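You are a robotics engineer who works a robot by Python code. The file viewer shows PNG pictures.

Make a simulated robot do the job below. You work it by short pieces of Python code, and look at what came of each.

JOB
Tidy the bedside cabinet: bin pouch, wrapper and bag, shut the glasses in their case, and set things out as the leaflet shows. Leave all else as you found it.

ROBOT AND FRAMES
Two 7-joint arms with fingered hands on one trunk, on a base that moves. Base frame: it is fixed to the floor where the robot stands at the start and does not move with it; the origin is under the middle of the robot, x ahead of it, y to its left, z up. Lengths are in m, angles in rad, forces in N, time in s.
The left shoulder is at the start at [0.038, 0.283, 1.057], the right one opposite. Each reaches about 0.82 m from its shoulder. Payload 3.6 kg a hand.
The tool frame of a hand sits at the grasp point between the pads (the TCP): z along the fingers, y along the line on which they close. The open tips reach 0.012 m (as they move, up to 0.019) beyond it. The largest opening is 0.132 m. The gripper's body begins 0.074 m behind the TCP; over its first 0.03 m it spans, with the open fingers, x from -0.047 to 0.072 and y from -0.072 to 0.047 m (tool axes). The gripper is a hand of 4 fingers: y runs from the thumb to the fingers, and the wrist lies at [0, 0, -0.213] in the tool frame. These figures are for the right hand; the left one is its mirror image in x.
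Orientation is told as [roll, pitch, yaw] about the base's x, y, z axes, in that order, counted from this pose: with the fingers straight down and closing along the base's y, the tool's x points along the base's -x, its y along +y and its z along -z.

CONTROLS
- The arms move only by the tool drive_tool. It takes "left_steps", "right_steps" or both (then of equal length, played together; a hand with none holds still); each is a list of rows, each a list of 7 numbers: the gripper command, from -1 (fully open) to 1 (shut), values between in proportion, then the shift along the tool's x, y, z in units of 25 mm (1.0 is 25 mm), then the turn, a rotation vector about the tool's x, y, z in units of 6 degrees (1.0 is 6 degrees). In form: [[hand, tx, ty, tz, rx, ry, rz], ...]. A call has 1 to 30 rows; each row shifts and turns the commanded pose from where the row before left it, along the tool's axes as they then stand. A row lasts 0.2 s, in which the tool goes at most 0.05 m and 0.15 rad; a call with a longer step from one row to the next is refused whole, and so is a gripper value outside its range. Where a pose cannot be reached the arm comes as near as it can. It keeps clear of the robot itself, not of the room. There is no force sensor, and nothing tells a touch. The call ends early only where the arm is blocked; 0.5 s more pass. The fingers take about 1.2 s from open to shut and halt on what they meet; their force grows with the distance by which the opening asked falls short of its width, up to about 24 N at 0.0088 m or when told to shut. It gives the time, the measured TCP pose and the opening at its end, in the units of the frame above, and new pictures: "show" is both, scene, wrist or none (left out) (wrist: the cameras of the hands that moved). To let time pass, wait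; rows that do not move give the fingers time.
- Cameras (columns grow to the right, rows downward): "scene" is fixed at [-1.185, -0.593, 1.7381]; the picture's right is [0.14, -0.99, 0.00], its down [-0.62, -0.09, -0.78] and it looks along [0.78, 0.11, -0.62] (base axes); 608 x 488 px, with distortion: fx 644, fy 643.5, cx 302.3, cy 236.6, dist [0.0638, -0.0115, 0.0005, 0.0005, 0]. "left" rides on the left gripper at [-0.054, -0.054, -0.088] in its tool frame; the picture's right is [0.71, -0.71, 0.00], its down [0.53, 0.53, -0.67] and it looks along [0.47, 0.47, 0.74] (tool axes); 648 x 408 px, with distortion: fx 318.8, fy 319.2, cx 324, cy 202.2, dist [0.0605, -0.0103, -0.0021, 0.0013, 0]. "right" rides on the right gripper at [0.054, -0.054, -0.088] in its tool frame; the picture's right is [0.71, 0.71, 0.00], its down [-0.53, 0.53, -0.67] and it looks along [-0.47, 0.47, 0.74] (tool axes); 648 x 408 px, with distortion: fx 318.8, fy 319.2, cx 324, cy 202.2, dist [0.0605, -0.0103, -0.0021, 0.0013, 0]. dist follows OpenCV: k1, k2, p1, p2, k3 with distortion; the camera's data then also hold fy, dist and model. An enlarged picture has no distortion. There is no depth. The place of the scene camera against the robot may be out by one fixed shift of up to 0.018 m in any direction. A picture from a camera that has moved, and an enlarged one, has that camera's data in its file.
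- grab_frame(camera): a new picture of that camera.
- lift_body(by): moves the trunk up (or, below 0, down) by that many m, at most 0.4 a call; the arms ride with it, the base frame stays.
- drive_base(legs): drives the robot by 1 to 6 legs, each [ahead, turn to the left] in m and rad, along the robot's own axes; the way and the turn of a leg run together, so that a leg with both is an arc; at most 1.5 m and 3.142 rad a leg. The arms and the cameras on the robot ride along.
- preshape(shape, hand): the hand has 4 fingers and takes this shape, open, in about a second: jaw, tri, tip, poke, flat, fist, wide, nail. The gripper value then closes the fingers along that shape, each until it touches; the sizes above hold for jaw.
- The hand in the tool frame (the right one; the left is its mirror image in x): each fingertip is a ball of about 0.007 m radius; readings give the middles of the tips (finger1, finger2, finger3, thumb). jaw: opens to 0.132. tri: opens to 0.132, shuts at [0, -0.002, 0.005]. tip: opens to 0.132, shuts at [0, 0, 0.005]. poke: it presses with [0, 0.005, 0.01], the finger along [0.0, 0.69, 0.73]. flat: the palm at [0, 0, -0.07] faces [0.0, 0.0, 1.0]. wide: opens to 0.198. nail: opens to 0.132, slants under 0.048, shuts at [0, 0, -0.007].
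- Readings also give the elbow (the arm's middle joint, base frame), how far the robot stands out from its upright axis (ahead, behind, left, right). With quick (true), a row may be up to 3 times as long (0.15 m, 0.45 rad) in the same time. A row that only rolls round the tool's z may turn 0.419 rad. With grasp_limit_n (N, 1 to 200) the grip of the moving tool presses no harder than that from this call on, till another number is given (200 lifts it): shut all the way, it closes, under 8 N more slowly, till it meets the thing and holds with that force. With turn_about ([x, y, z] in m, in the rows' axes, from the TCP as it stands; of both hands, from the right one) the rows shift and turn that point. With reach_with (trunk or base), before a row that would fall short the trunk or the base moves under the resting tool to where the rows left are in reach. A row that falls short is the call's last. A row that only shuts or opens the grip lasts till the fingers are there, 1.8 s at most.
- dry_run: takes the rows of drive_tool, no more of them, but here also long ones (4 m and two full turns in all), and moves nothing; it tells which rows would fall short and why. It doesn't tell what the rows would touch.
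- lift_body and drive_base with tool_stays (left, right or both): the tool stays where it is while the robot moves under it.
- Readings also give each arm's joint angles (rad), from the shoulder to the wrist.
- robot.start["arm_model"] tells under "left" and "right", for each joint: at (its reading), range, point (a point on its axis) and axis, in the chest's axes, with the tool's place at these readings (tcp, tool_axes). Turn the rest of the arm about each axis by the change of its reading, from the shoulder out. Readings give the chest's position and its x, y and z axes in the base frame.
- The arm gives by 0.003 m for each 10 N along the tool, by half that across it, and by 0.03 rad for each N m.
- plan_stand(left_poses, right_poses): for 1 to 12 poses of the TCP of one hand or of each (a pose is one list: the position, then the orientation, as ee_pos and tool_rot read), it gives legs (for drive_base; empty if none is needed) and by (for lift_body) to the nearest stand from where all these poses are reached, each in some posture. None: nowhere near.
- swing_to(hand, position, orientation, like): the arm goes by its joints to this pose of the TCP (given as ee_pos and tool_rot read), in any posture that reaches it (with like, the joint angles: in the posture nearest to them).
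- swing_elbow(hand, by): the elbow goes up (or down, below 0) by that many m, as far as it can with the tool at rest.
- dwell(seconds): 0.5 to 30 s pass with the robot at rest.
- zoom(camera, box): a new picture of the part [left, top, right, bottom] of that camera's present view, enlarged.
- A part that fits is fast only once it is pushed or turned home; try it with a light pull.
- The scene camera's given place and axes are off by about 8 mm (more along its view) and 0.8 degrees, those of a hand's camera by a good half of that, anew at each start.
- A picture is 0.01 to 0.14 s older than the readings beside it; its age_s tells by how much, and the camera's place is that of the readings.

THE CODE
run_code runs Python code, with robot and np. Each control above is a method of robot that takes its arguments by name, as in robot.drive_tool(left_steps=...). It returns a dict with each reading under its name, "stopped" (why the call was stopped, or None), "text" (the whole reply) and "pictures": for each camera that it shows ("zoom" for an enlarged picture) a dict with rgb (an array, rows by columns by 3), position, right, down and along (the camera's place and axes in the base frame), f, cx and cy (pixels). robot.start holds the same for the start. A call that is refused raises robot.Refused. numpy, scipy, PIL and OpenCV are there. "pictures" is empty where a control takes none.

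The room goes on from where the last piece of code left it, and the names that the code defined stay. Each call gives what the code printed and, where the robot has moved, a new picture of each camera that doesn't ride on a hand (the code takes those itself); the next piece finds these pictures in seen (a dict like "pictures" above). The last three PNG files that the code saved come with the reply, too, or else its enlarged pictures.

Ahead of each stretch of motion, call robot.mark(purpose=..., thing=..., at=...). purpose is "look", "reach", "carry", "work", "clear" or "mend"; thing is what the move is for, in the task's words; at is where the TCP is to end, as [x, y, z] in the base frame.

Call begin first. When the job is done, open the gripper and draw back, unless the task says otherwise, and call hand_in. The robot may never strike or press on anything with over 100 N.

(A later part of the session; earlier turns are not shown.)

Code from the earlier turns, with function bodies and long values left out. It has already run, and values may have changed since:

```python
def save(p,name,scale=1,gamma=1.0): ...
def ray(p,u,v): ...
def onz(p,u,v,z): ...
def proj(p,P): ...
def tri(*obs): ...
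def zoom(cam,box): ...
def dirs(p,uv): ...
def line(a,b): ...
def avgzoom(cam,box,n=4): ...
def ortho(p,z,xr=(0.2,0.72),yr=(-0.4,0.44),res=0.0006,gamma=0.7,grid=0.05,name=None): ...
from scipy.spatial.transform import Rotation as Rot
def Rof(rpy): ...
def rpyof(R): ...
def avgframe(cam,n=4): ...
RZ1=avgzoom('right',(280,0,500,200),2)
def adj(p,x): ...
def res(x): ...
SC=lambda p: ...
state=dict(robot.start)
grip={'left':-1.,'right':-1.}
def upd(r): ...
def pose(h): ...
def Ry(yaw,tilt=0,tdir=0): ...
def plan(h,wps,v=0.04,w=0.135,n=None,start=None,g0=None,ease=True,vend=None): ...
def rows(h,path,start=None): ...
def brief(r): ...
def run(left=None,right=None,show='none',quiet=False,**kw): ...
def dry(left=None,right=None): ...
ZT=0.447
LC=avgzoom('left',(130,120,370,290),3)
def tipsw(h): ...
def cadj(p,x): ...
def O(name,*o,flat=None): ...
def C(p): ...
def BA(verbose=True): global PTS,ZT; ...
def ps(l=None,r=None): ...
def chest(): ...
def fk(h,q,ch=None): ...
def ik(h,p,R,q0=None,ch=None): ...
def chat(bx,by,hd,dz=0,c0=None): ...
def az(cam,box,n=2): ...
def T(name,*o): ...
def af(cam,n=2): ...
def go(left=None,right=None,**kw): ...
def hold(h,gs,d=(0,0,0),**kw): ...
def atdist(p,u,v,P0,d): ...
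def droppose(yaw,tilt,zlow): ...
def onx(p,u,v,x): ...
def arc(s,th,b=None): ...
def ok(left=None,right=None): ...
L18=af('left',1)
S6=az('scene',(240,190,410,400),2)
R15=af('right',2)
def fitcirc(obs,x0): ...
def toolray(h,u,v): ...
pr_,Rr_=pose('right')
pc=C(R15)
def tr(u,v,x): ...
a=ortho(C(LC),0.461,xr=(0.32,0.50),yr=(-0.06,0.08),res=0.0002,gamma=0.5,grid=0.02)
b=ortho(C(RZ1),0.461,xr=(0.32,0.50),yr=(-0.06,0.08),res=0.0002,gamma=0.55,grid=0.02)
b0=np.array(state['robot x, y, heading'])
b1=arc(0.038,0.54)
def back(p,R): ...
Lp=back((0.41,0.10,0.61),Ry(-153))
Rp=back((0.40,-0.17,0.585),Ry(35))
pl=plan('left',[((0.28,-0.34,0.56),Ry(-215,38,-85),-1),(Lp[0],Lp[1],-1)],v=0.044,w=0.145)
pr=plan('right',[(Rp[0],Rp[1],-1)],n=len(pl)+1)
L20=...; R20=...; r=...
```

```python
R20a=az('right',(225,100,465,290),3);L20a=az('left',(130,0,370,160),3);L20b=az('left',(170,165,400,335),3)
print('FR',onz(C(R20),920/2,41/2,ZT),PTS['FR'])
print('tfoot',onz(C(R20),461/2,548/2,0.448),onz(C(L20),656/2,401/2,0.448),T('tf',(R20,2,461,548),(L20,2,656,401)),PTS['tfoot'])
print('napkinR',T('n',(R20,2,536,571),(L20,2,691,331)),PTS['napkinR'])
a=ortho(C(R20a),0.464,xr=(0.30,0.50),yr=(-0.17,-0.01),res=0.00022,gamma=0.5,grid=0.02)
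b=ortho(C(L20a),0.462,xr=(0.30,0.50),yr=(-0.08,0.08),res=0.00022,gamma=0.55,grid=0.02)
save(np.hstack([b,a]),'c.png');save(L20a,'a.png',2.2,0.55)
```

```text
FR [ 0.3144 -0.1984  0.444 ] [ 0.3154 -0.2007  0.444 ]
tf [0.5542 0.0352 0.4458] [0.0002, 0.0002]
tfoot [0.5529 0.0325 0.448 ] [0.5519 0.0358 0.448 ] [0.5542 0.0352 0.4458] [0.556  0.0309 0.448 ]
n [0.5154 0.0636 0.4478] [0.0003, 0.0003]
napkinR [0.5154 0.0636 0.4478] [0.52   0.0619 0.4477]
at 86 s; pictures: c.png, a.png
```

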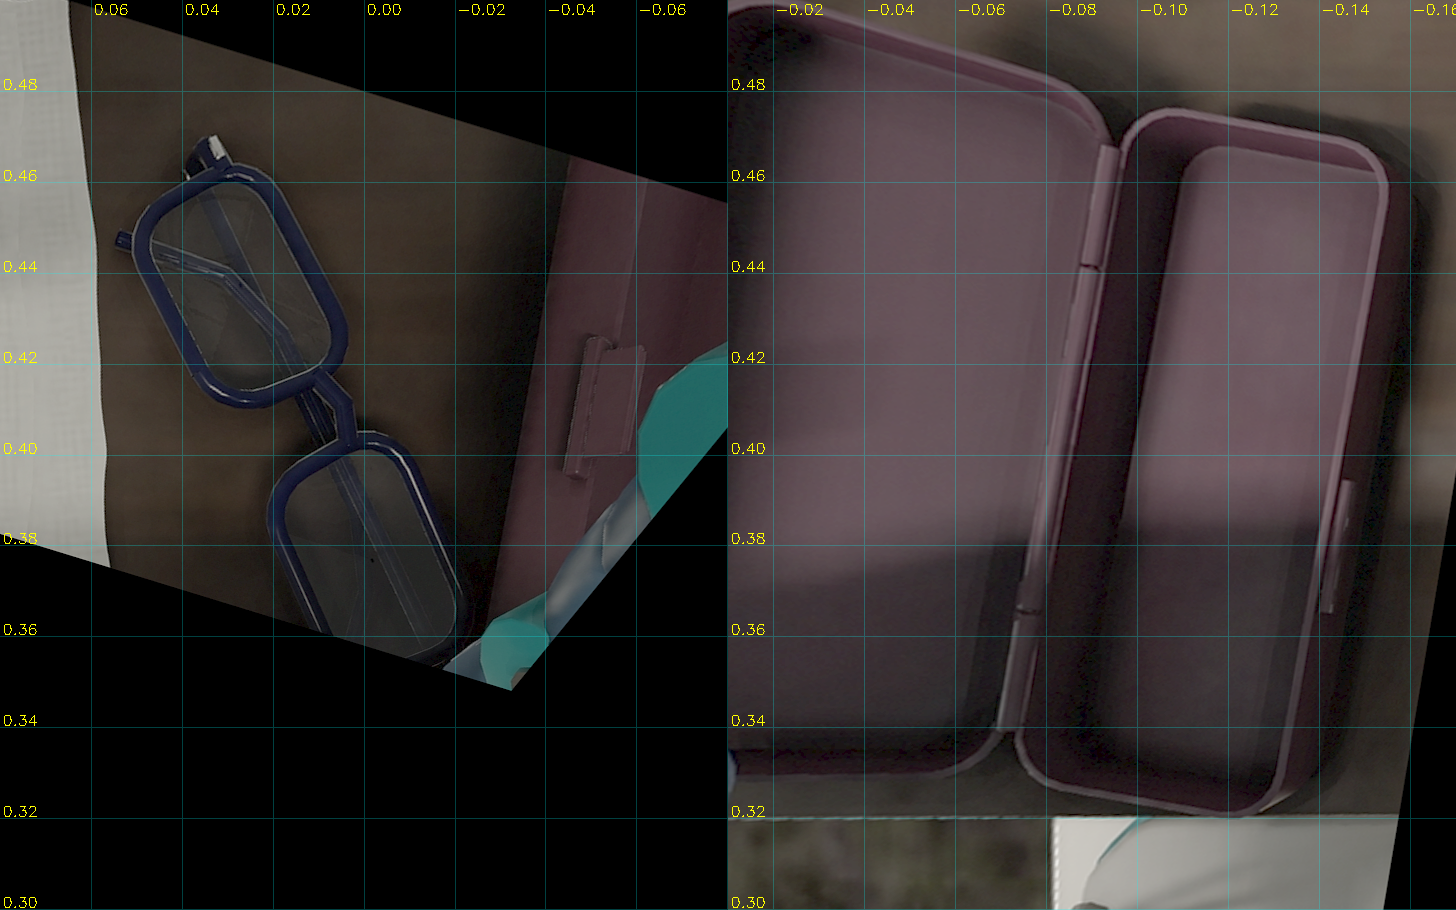

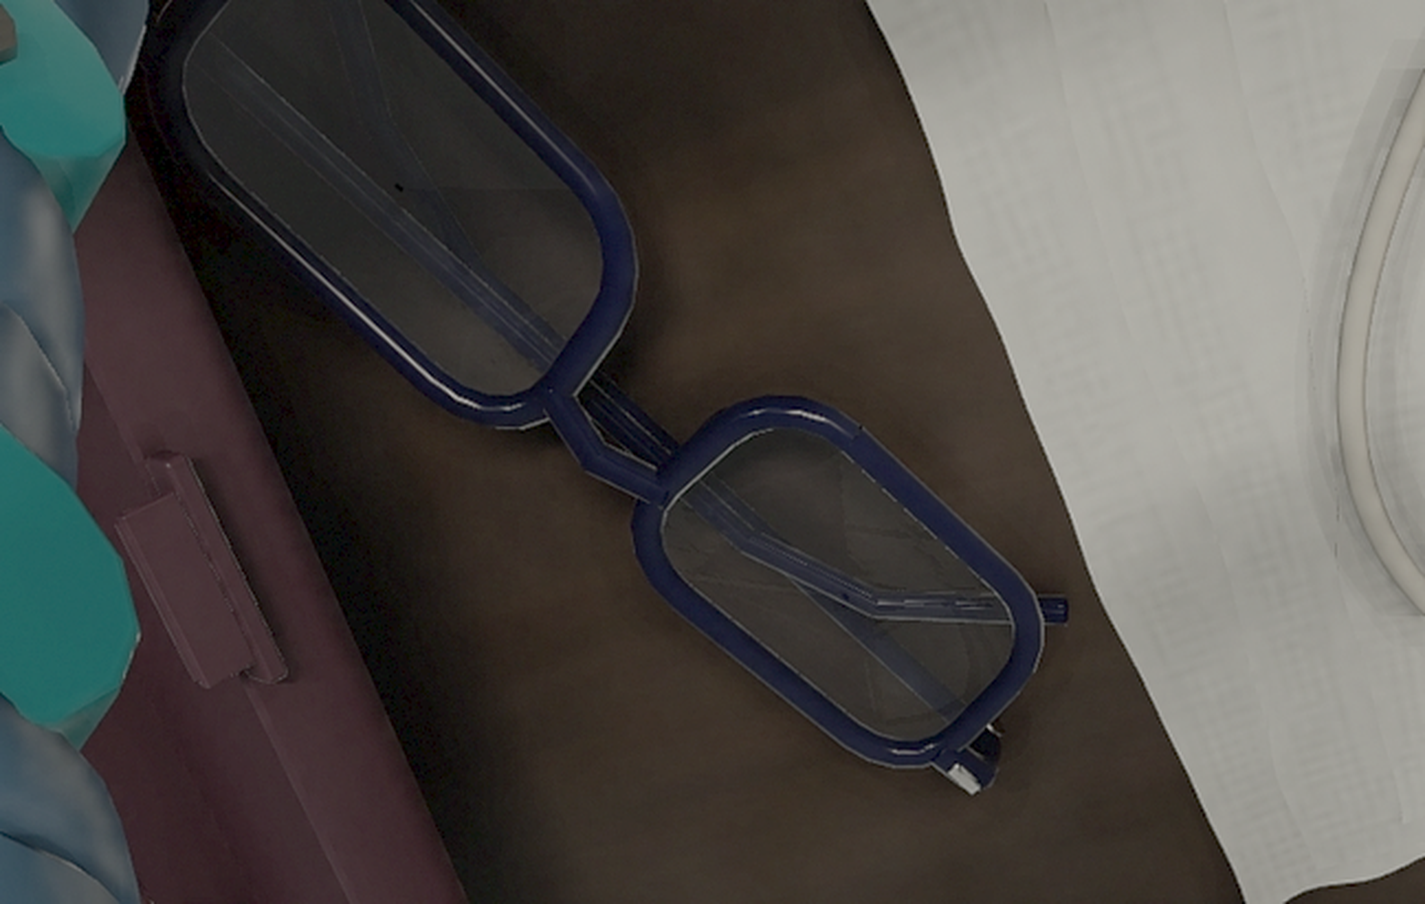

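```python
robot.mark(purpose='reach',thing='glasses case',at=[0.3985,-0.1135,0.464])
upd(robot.preshape(shape='jaw',hand='right'));upd(robot.preshape(shape='tip',hand='left'))
pr=plan('right',[((0.399,-0.125,0.535),Ry(35.7),0.3),((0.3985,-0.1135,0.495),Ry(35.7),0.66),((0.3985,-0.1135,0.483),Ry(35.7),0.66)],v=0.02)
pl=plan('left',[((0.405,0.05,0.56),Ry(-153),0.0)],n=len(pr))
r=go(left=pl,right=pr);print(state['right_fingertips'])
R21=af('right',2);save(R21,'b.png',2,0.55);L21=af('left',2);save(L21,'a.png',2,0.6)
```

```text
left [0.4036, 0.0487, 0.5596] [0.0, 0.003, -2.675] w 0.0596 q [1.574, 0.616, -1.173, 2.056, 1.372, -1.689, 0.637] el [0.4231, 0.3379, 0.7507]
right [0.3979, -0.1156, 0.4836] [0.0, -0.001, 0.624] w 0.0287 q [1.297, 0.724, -1.168, 2.119, 1.14, -1.658, -0.6] el [0.378, -0.4019, 0.6819]
t 90.4 chest [0.0782, -0.0037, 0.8108] base [0.0092, -0.0015, -0.005] stopped None
left err mm [-1.4 -1.3 -0.4] deg [ 0.1 -0.2 -0.3]
right err mm [-0.6 -2.1  0.6] deg [ 0.  -0.   0.1]
[[0.0177, 0.0, 0.0046], [0.0009, 0.0182, 0.0044], [-0.0181, 0.0003, 0.0039], [0.0003, -0.0193, 0.0048]]
at 90 s; pictures: scene, b.png, a.png
```

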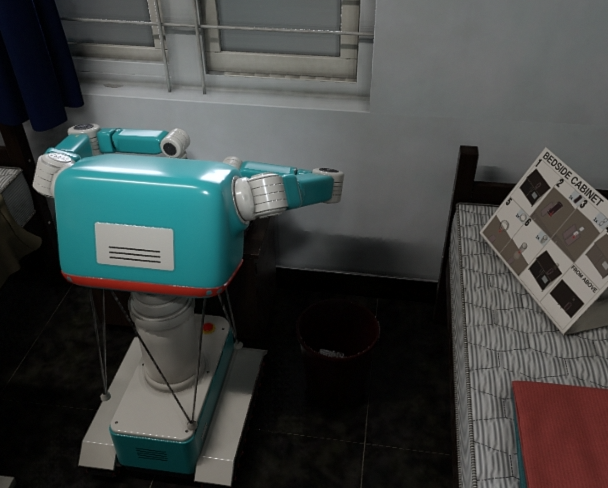

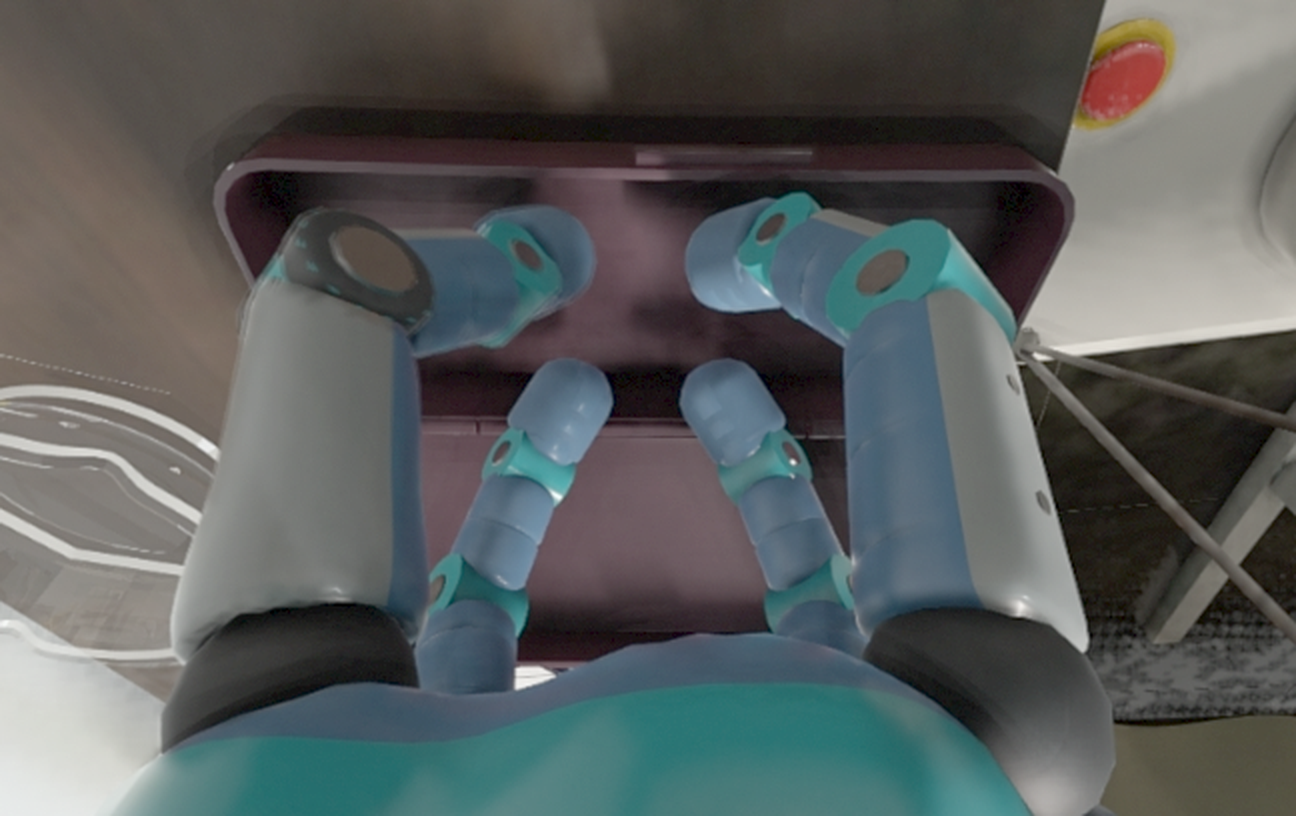

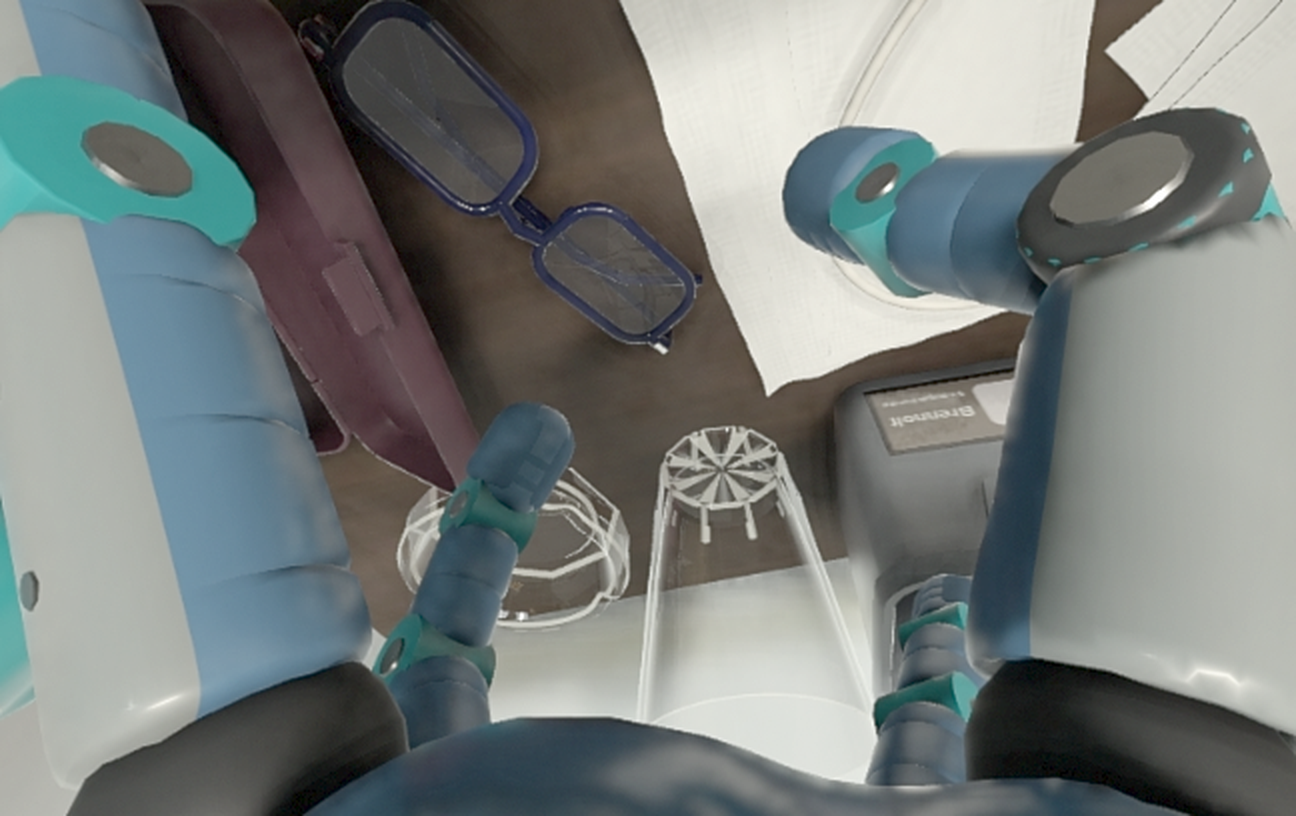

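```python
R21=af('right',2)
a=onz(C(R21),645/2,170/2,0.464);b=onz(C(R21),645/2,420/2,0.464);print(a,b,(a+b)/2,onz(C(R21),214/2,205/2,0.464),onz(C(R21),1076/2,205/2,0.464))
pr=plan('right',[((0.3985,-0.1135,0.4635),Ry(35.7),0.66)],v=0.01)
r=go(right=pr);print(state['right_fingertips'])
r=hold('right',[0.55,0.45,0.36,0.30])
R22=af('right',2);save(R22,'b.png',2,0.55)
```

```text
[ 0.3929 -0.1439  0.464 ] [ 0.4026 -0.0865  0.464 ] [ 0.3977 -0.1152  0.464 ] [ 0.4677 -0.1492  0.464 ] [ 0.3208 -0.1248  0.464 ]
left [0.4037, 0.0489, 0.5598] [0.0, 0.003, -2.675] w 0.0658 q [1.574, 0.616, -1.173, 2.056, 1.37, -1.688, 0.635] el [0.4231, 0.3379, 0.7507]
right [0.3985, -0.1136, 0.4649] [-0.004, -0.003, 0.62] w 0.0223 q [1.276, 0.712, -1.192, 2.087, 1.1, -1.632, -0.614] el [0.3726, -0.4009, 0.6775]
t 91.6 chest [0.0794, -0.0039, 0.8096] base [0.0092, -0.0015, -0.005] stopped None
right err mm [ 0.  -0.1  1.4] deg [-0.1 -0.3 -0.2]
[[0.0155, 0.0, 0.0039], [0.0003, 0.0152, 0.0045], [-0.015, -0.0003, 0.0047], [0.0002, -0.0159, 0.0043]]
left [0.4036, 0.049, 0.5594] [0.0, 0.003, -2.675] w 0.0658 q [1.573, 0.616, -1.173, 2.054, 1.37, -1.688, 0.634] el [0.4231, 0.3379, 0.7507]
right [0.4005, -0.113, 0.4707] [0.004, -0.004, 0.621] w 0.047 q [1.281, 0.716, -1.182, 2.094, 1.114, -1.635, -0.613] el [0.3745, -0.4006, 0.6814]
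t 93.5 chest [0.0789, -0.0038, 0.8096] base [0.0092, -0.0015, -0.005] stopped None
[[0.0263, 0.0001, 0.0042], [0.0002, 0.0264, 0.0049], [-0.026, 0.0005, 0.0035], [-0.0004, -0.0277, 0.0037]]
at 93 s; pictures: scene, b.png
```

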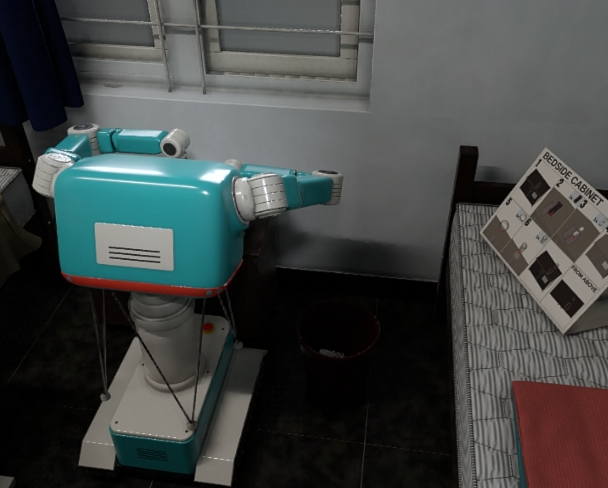

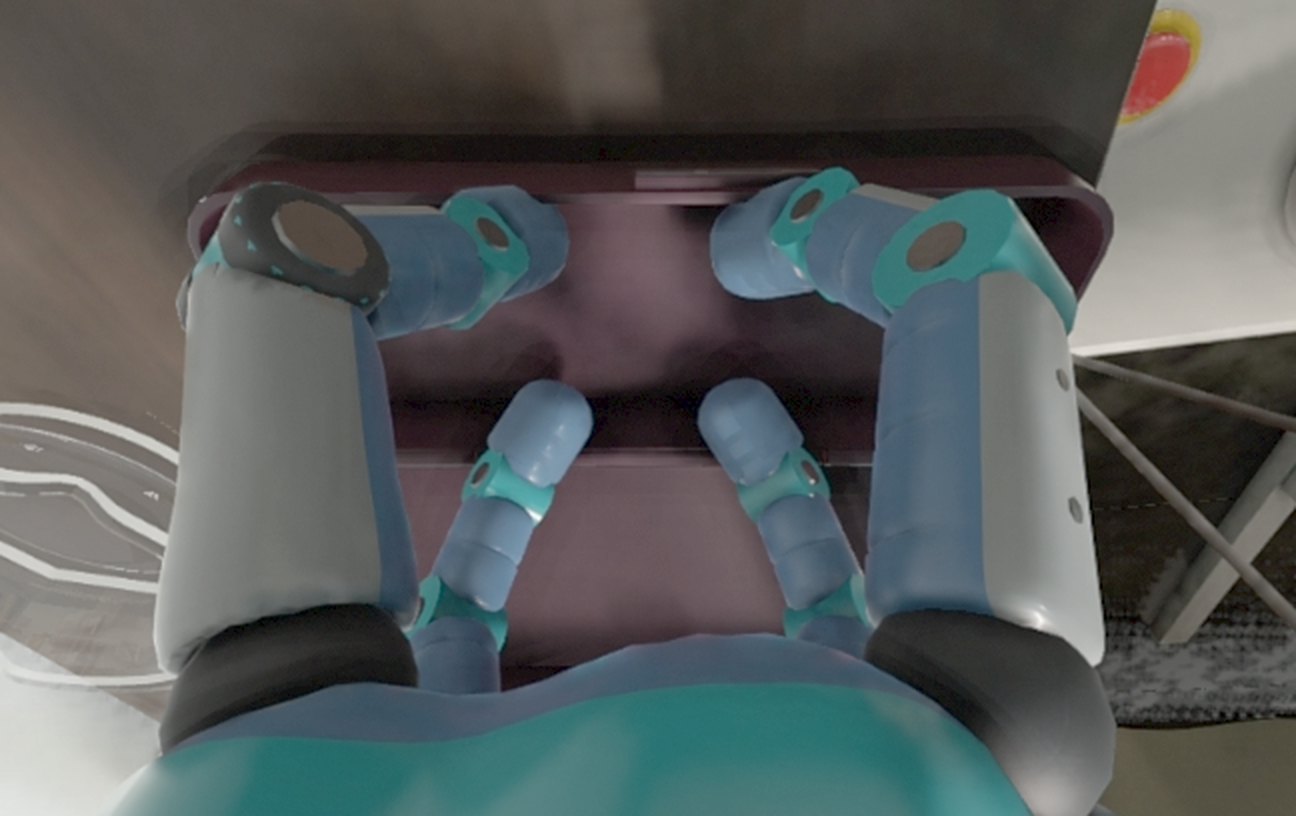

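```python
CMD={'left':None,'right':(np.array([0.3985,-0.1135,0.4635]),Ry(35.7))}
def cur(h): return CMD[h] if CMD[h] is not None else pose(h)
def P_(h,wps,**kw): return plan(h,wps,start=cur(h),**kw)
def go(left=None,right=None,keep=(),**kw):
    ps_={h:p for h,p in(('left',left),('right',right)) if p}
    N=max(len(p) for p in ps_.values())
    rs={h:rows(h,list(p)+[p[-1]]*(N-len(p)),start=cur(h)) for h,p in ps_.items()}
    d=robot.dry_run(**{h+'_steps':x[:30] for h,x in rs.items()})['text']
    if 'every row is in reach' not in d or 'fall short' in d: print('NOT RUN',N,d);return None
    for i in range(0,N,30):
        r=upd(robot.drive_tool(**{h+'_steps':x[i:i+30] for h,x in rs.items()},**kw))
        for h in ps_: grip[h]=rs[h][min(i+29,N-1)][0]
        if r['stopped']: print(r['text']);break
    brief(r)
    for h,p in ps_.items():
        CMD[h]=(p[-1][0],p[-1][1]) if (h in keep and not r['stopped']) else None
        print(h,'err mm',((pose(h)[0]-p[-1][0])*1000).round(1),'deg',np.degrees(Rot.from_matrix(pose(h)[1]@p[-1][1].T).as_rotvec()).round(1),state[h+'_fingertips'])
    return r
robot.mark(purpose='work',thing='glasses case',at=[0.401,-0.155,0.466])
pr=[(CMD['right'][0],CMD['right'][1],0.46)]+P_('right',[((0.401,-0.155,0.464),Ry(45),0.46)],v=0.009,g0=0.46)
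r=go(right=pr,keep=('right',))
R23=af('right',2);save(R23,'b.png',1.6,0.55);L23=af('left',2);save(L23,'a.png',2,0.6)
```

```text
left [0.4038, 0.0491, 0.5597] [0.0, 0.003, -2.675] w 0.0658 q [1.573, 0.616, -1.173, 2.056, 1.37, -1.688, 0.635] el [0.4231, 0.3379, 0.7507]
right [0.4025, -0.1526, 0.4684] [0.001, -0.005, 0.785] w 0.0339 q [1.26, 0.852, -1.19, 2.152, 1.129, -1.574, -0.831] el [0.3604, -0.4416, 0.696]
t 95.4 chest [0.0792, -0.0038, 0.8095] base [0.0092, -0.0015, -0.005] stopped None
right err mm [1.5 2.4 4.4] deg [ 0.2 -0.2 -0. ] [[0.0206, -0.0007, 0.0054], [-0.0004, 0.022, 0.0051], [-0.0229, -0.0003, 0.0051], [-0.0003, -0.0243, 0.0045]]
at 95 s; pictures: scene, b.png, a.png
```

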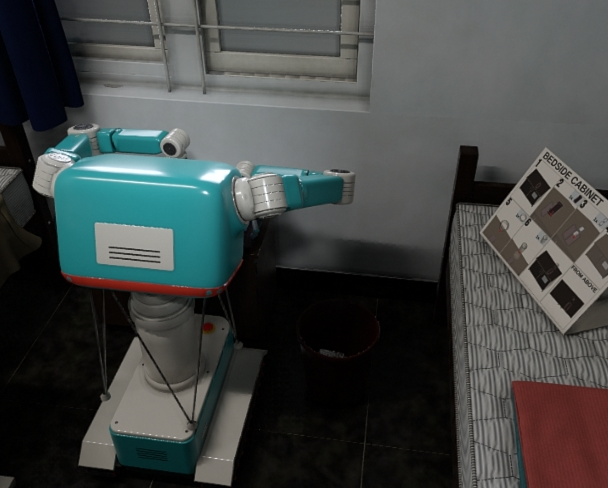

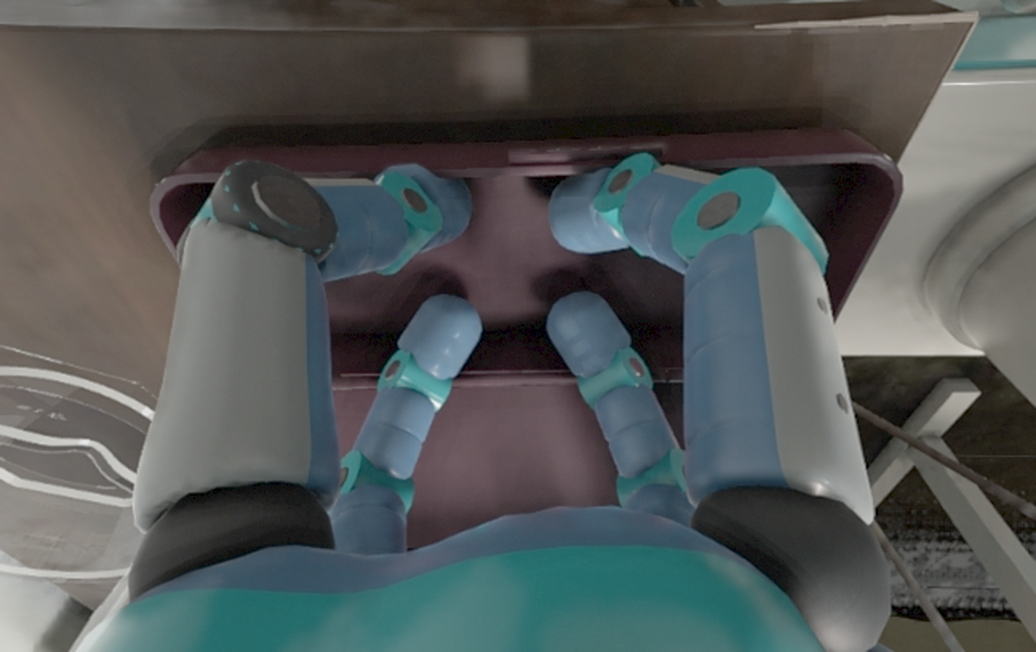

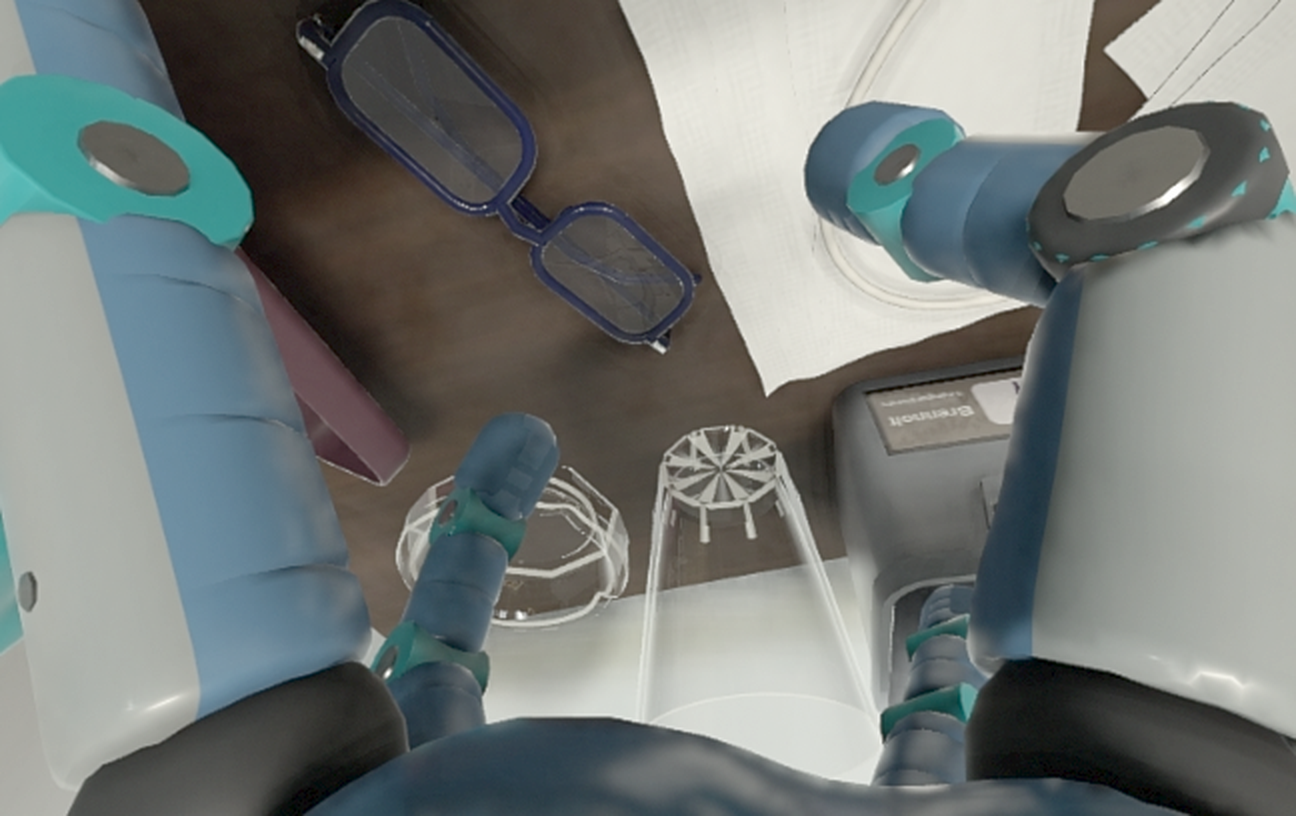

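```python
L23a=az('left',(135,0,375,190),3);save(L23a,'a.png',2.2,0.55)
T('bridge near',(L20a,2.2,551,400),(L23,2,506,207));T('bridge far',(L20a,2.2,660,492),(L23,2,541,243));T('hinge',(L20a,2.2,963,779),(L23,2,661,346));T('tip',(L20a,2.2,1066,610),(L23,2,700,279))
ortho(C(L23a),0.463,xr=(0.32,0.49),yr=(-0.06,0.08),res=0.00018,gamma=0.55,grid=0.01,name='b.png');
```

```text
bridge near [0.4005 0.0073 0.4721] [0.0003, 0.0003]
bridge far [0.4189 0.0085 0.459 ] [0.0007, 0.0007]
hinge [0.47   0.0312 0.4577] [0.0001, 0.0001]
tip [0.4573 0.0504 0.4416] [0.0003, 0.0003]
at 95 s; pictures: a.png, b.png
```

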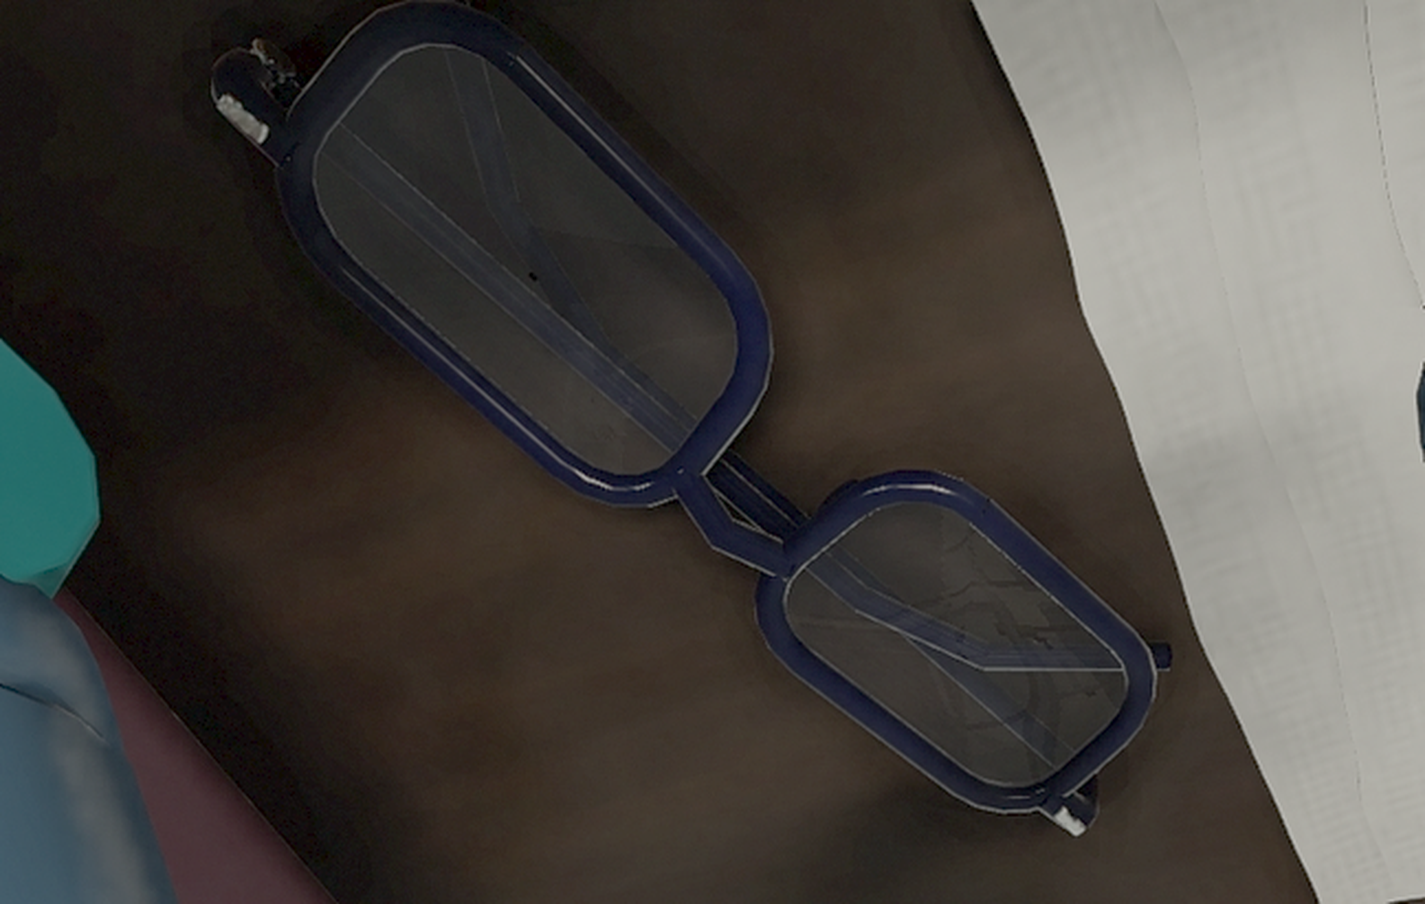

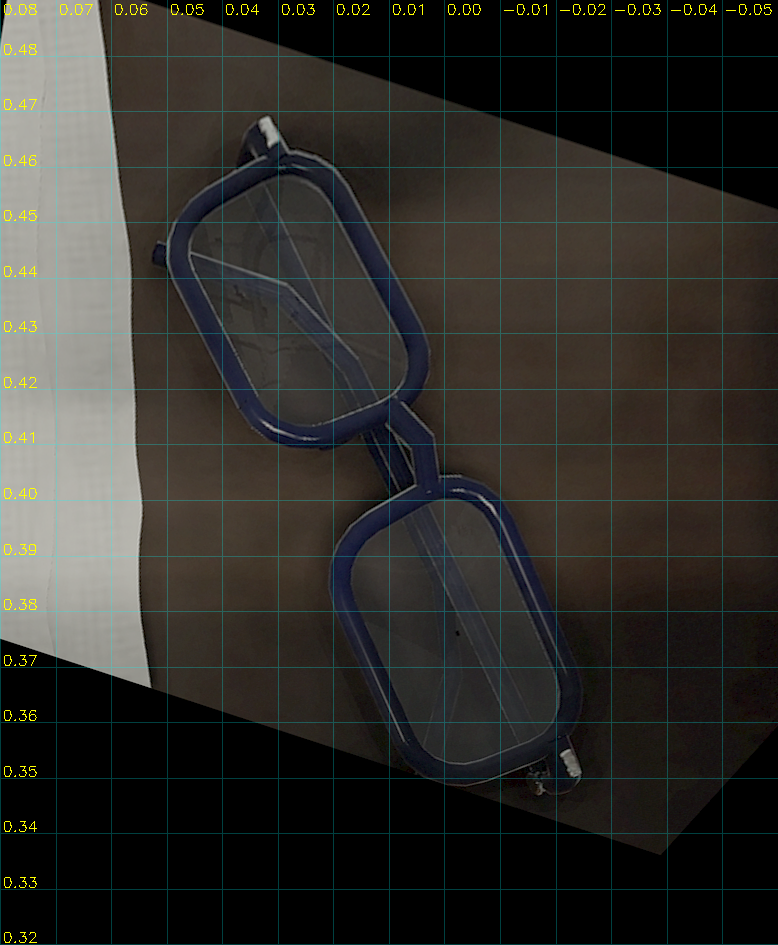

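```python
robot.mark(purpose='reach',thing='glasses',at=[0.4075,0.0105,0.466])
pl=P_('left',[((0.4075,0.014,0.515),Ry(-154),0.3),((0.4075,0.0105,0.485),Ry(-154),0.3),((0.4075,0.0105,0.466),Ry(-154),0.3)],v=0.018)
r=go(left=pl)
L24=af('left',2);save(L24,'a.png',2,0.6)
ortho(C(L24),0.463,xr=(0.35,0.49),yr=(-0.06,0.08),res=0.00018,gamma=0.55,grid=0.01,name='b.png');print(tipsw('left'))
```

```text
left [0.4075, 0.0117, 0.4651] [-0.003, 0.001, -2.682] w 0.045 q [1.47, 0.457, -1.323, 1.841, 1.168, -1.557, 0.567] el [0.4105, 0.3006, 0.699]
right [0.4012, -0.1528, 0.4695] [0.002, -0.005, 0.785] w 0.0348 q [1.26, 0.853, -1.189, 2.154, 1.133, -1.574, -0.833] el [0.3604, -0.4416, 0.696]
t 97.3 chest [0.0792, -0.0037, 0.8095] base [0.0092, -0.0015, -0.005] stopped None
left err mm [ 0.   1.2 -0.9] deg [0.2 0.  0.3] [[-0.0946, 0.0002, -0.0079], [0.0001, 0.0291, 0.004], [0.0904, 0.0002, -0.0051], [0.0009, -0.0294, 0.004]]
[[ 0.3228 -0.0305  0.4729]
 [ 0.4205 -0.0143  0.461 ]
 [ 0.4886  0.0516  0.4703]
 [ 0.3953  0.0385  0.4612]]
at 97 s; pictures: scene, a.png, b.png
```

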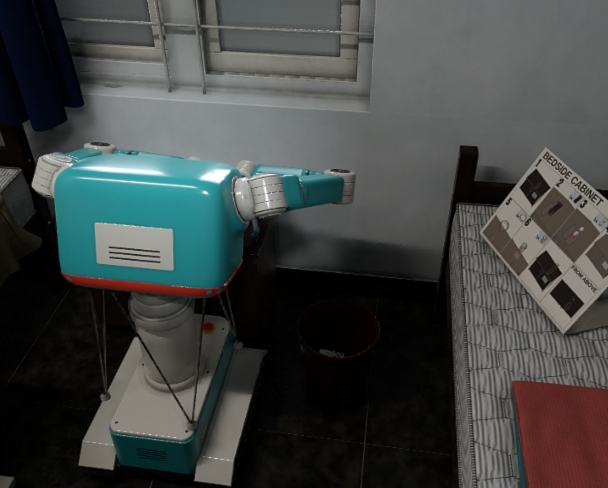

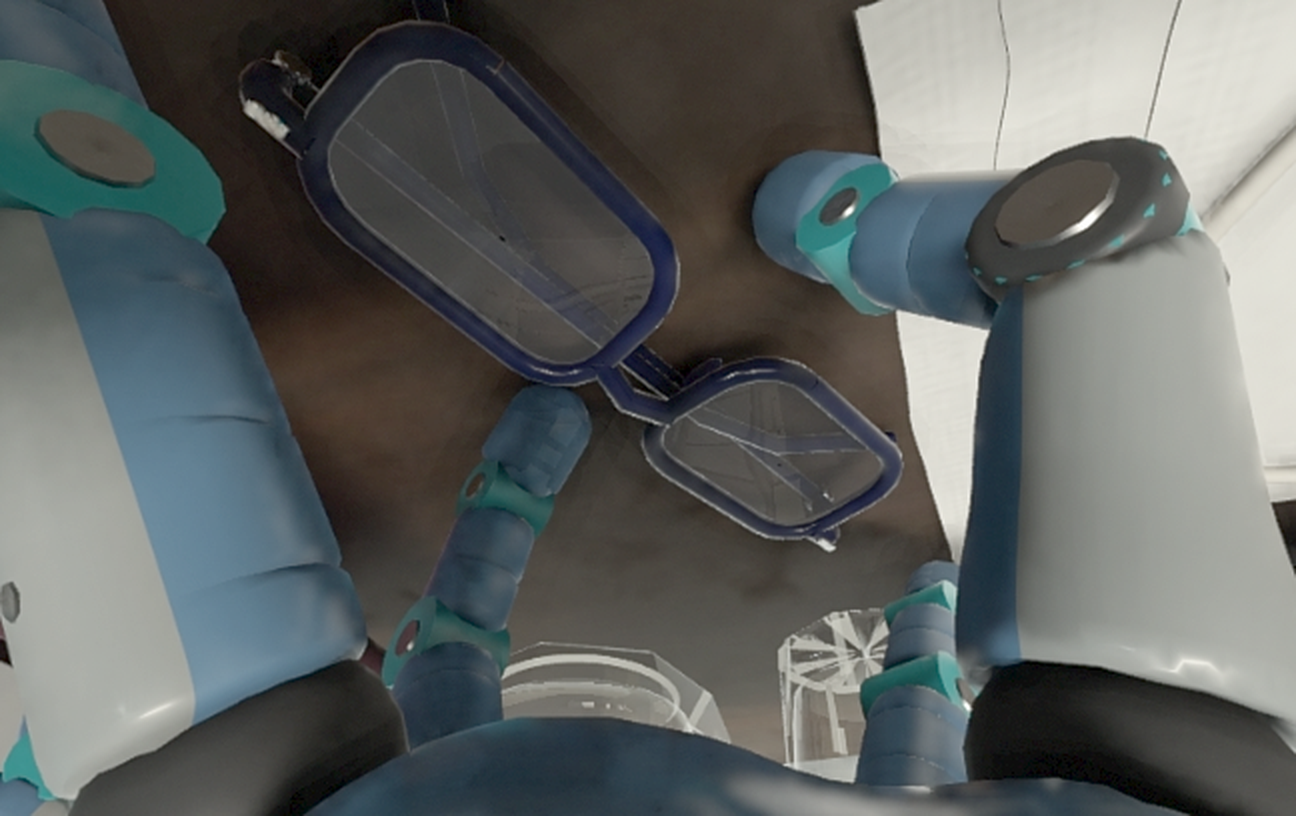

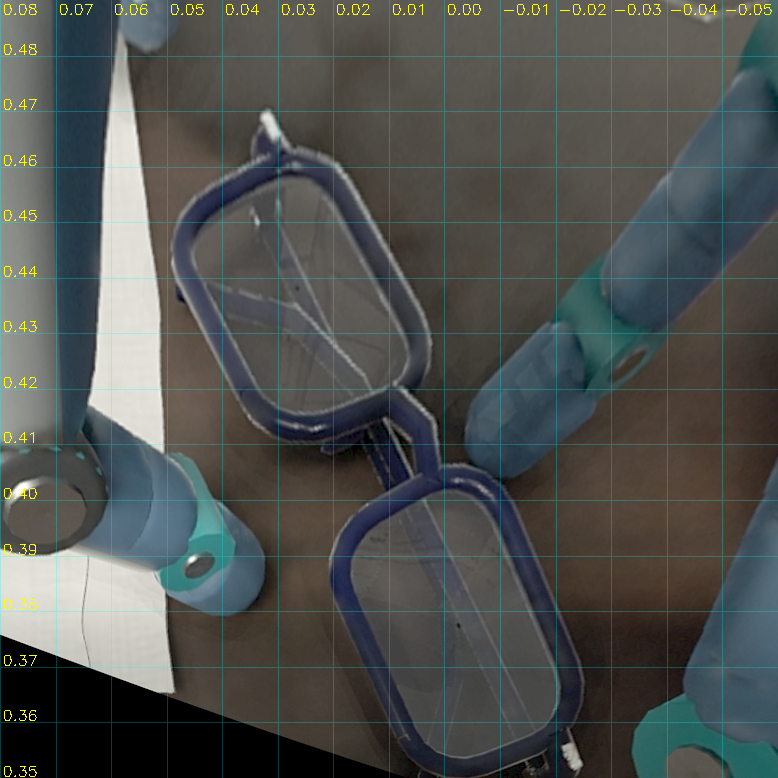

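```python
r=hold('left',[0.45,0.55,1],d=(0,0,0.003),grasp_limit_n=8)
L25=af('left',2);save(L25,'a.png',2,0.6)
```

```text
left [0.406, 0.0101, 0.4679] [-0.003, 0.001, -2.682] w 0.0242 q [1.473, 0.456, -1.319, 1.845, 1.173, -1.562, 0.571] el [0.4096, 0.2993, 0.6979]
right [0.4012, -0.1528, 0.4695] [0.002, -0.004, 0.787] w 0.0357 q [1.26, 0.853, -1.187, 2.154, 1.134, -1.574, -0.833] el [0.3604, -0.4416, 0.696]
t 98.4 chest [0.0792, -0.0037, 0.8095] base [0.0092, -0.0015, -0.005] stopped None
[[-0.0942, 0.0003, -0.007], [0.0004, 0.0186, 0.005], [0.0919, -0.0009, -0.0066], [0.0003, -0.0189, 0.0049]]
at 98 s; pictures: scene, a.png
```

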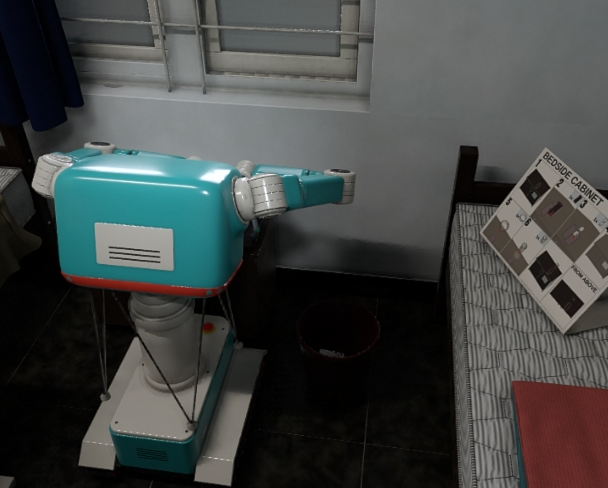

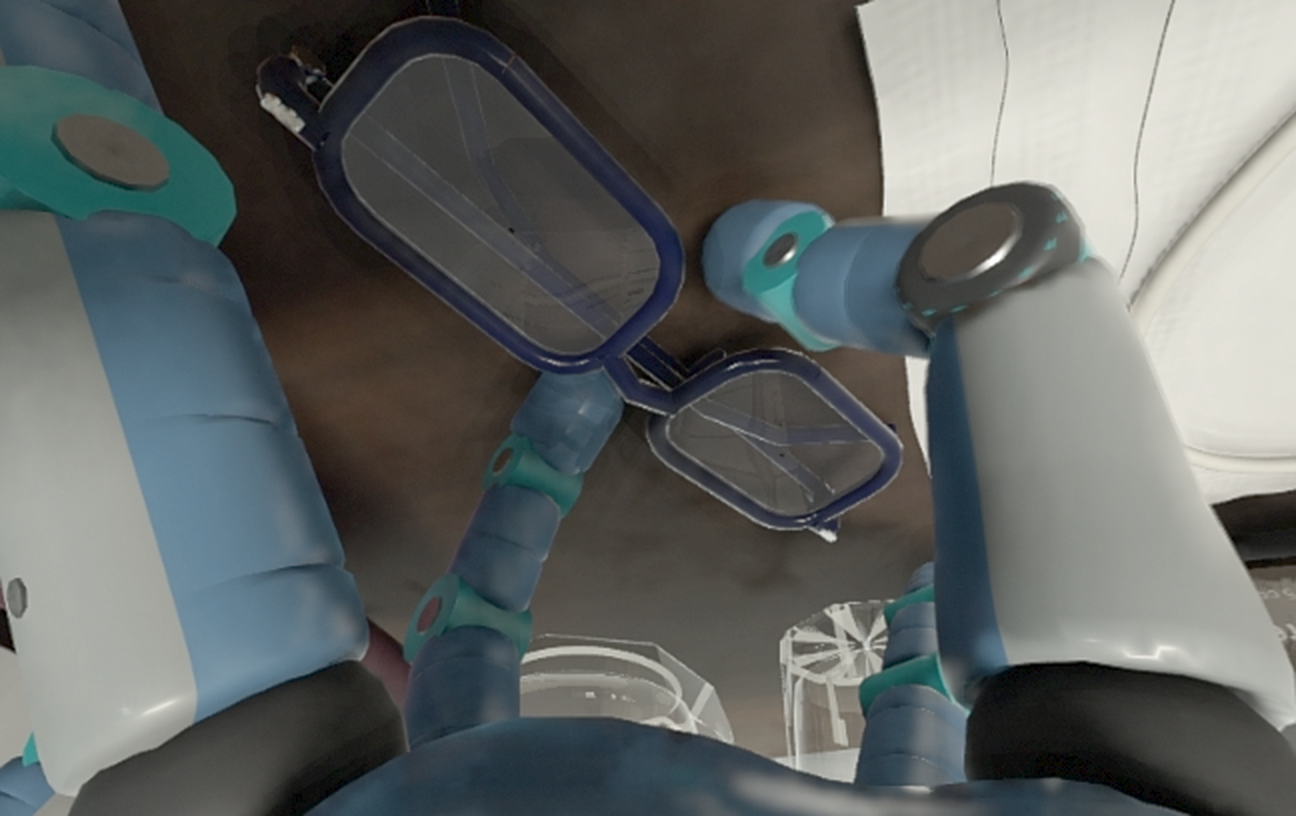

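```python
r=hold('left',[1,1])
L25=af('left',2);save(L25,'a.png',2,0.6)
```

```text
left [0.4065, 0.0103, 0.468] [-0.003, 0.001, -2.682] w 0.0 q [1.473, 0.457, -1.318, 1.843, 1.173, -1.562, 0.569] el [0.4096, 0.2993, 0.6979]
right [0.4014, -0.1531, 0.4698] [0.002, -0.003, 0.783] w 0.0371 q [1.26, 0.853, -1.187, 2.154, 1.133, -1.574, -0.831] el [0.3623, -0.4427, 0.6964]
t 100.8 chest [0.079, -0.0037, 0.8095] base [0.0092, -0.0015, -0.005] stopped None
[[-0.081, -0.0001, 0.0027], [-0.0002, 0.0038, 0.0041], [0.0797, 0.0001, 0.0017], [-0.0009, -0.0012, 0.0042]]
at 101 s; pictures: scene, a.png
```

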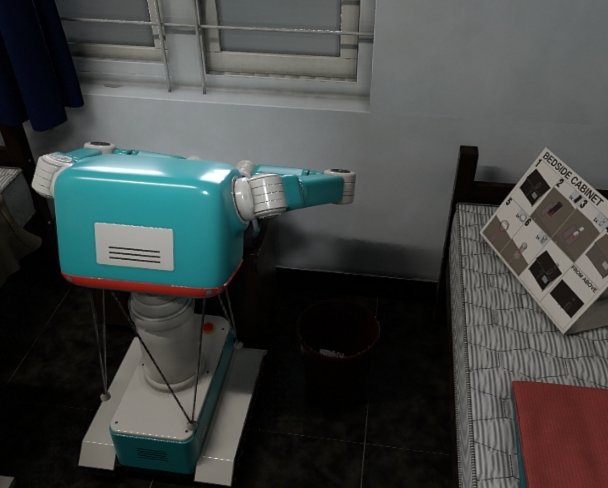

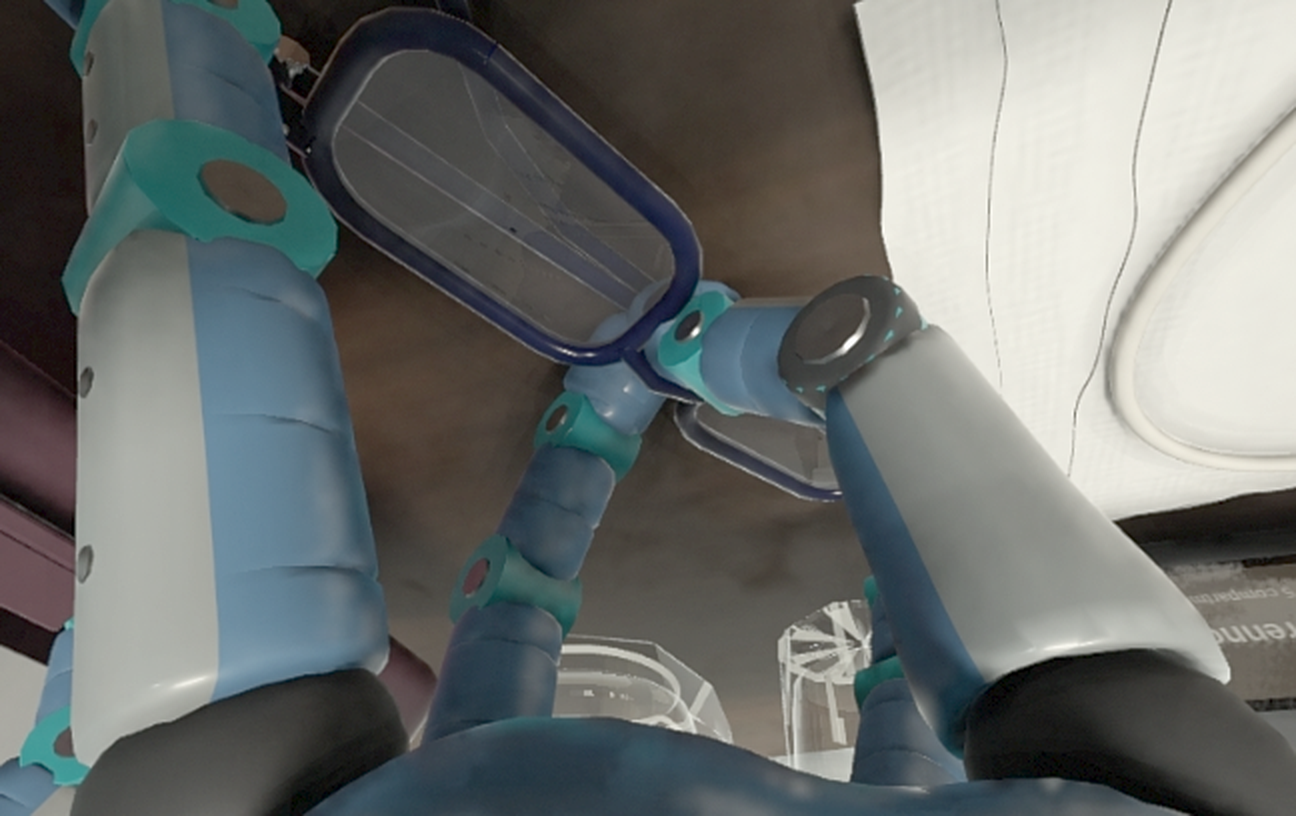

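```python
robot.mark(purpose='carry',thing='glasses',at=[0.405,0.02,0.50])
pl=P_('left',[((0.4065,0.014,0.50),Ry(-154))],v=0.009)
r=go(left=pl)
L26=af('left',2);save(L26,'a.png',2,0.6);R26=af('right',2);save(R26,'b.png',2,0.6)
```

```text
left [0.4075, 0.013, 0.5014] [-0.001, 0.0, -2.69] w 0.0 q [1.515, 0.482, -1.269, 1.894, 1.234, -1.613, 0.581] el [0.4157, 0.3007, 0.7136]
right [0.4022, -0.1524, 0.4723] [0.004, -0.003, 0.783] w 0.035 q [1.262, 0.855, -1.185, 2.154, 1.136, -1.574, -0.831] el [0.3623, -0.4427, 0.6964]
t 102.2 chest [0.0791, -0.0037, 0.8095] base [0.0092, -0.0015, -0.005] stopped None
left err mm [ 1.  -1.   1.4] deg [ 0.1  0.  -0.1] [[-0.081, -0.0001, 0.0027], [0.0005, 0.0018, 0.0029], [0.0761, 0.0, 0.0041], [0.0001, -0.0008, 0.0034]]
at 102 s; pictures: scene, a.png, b.png
```

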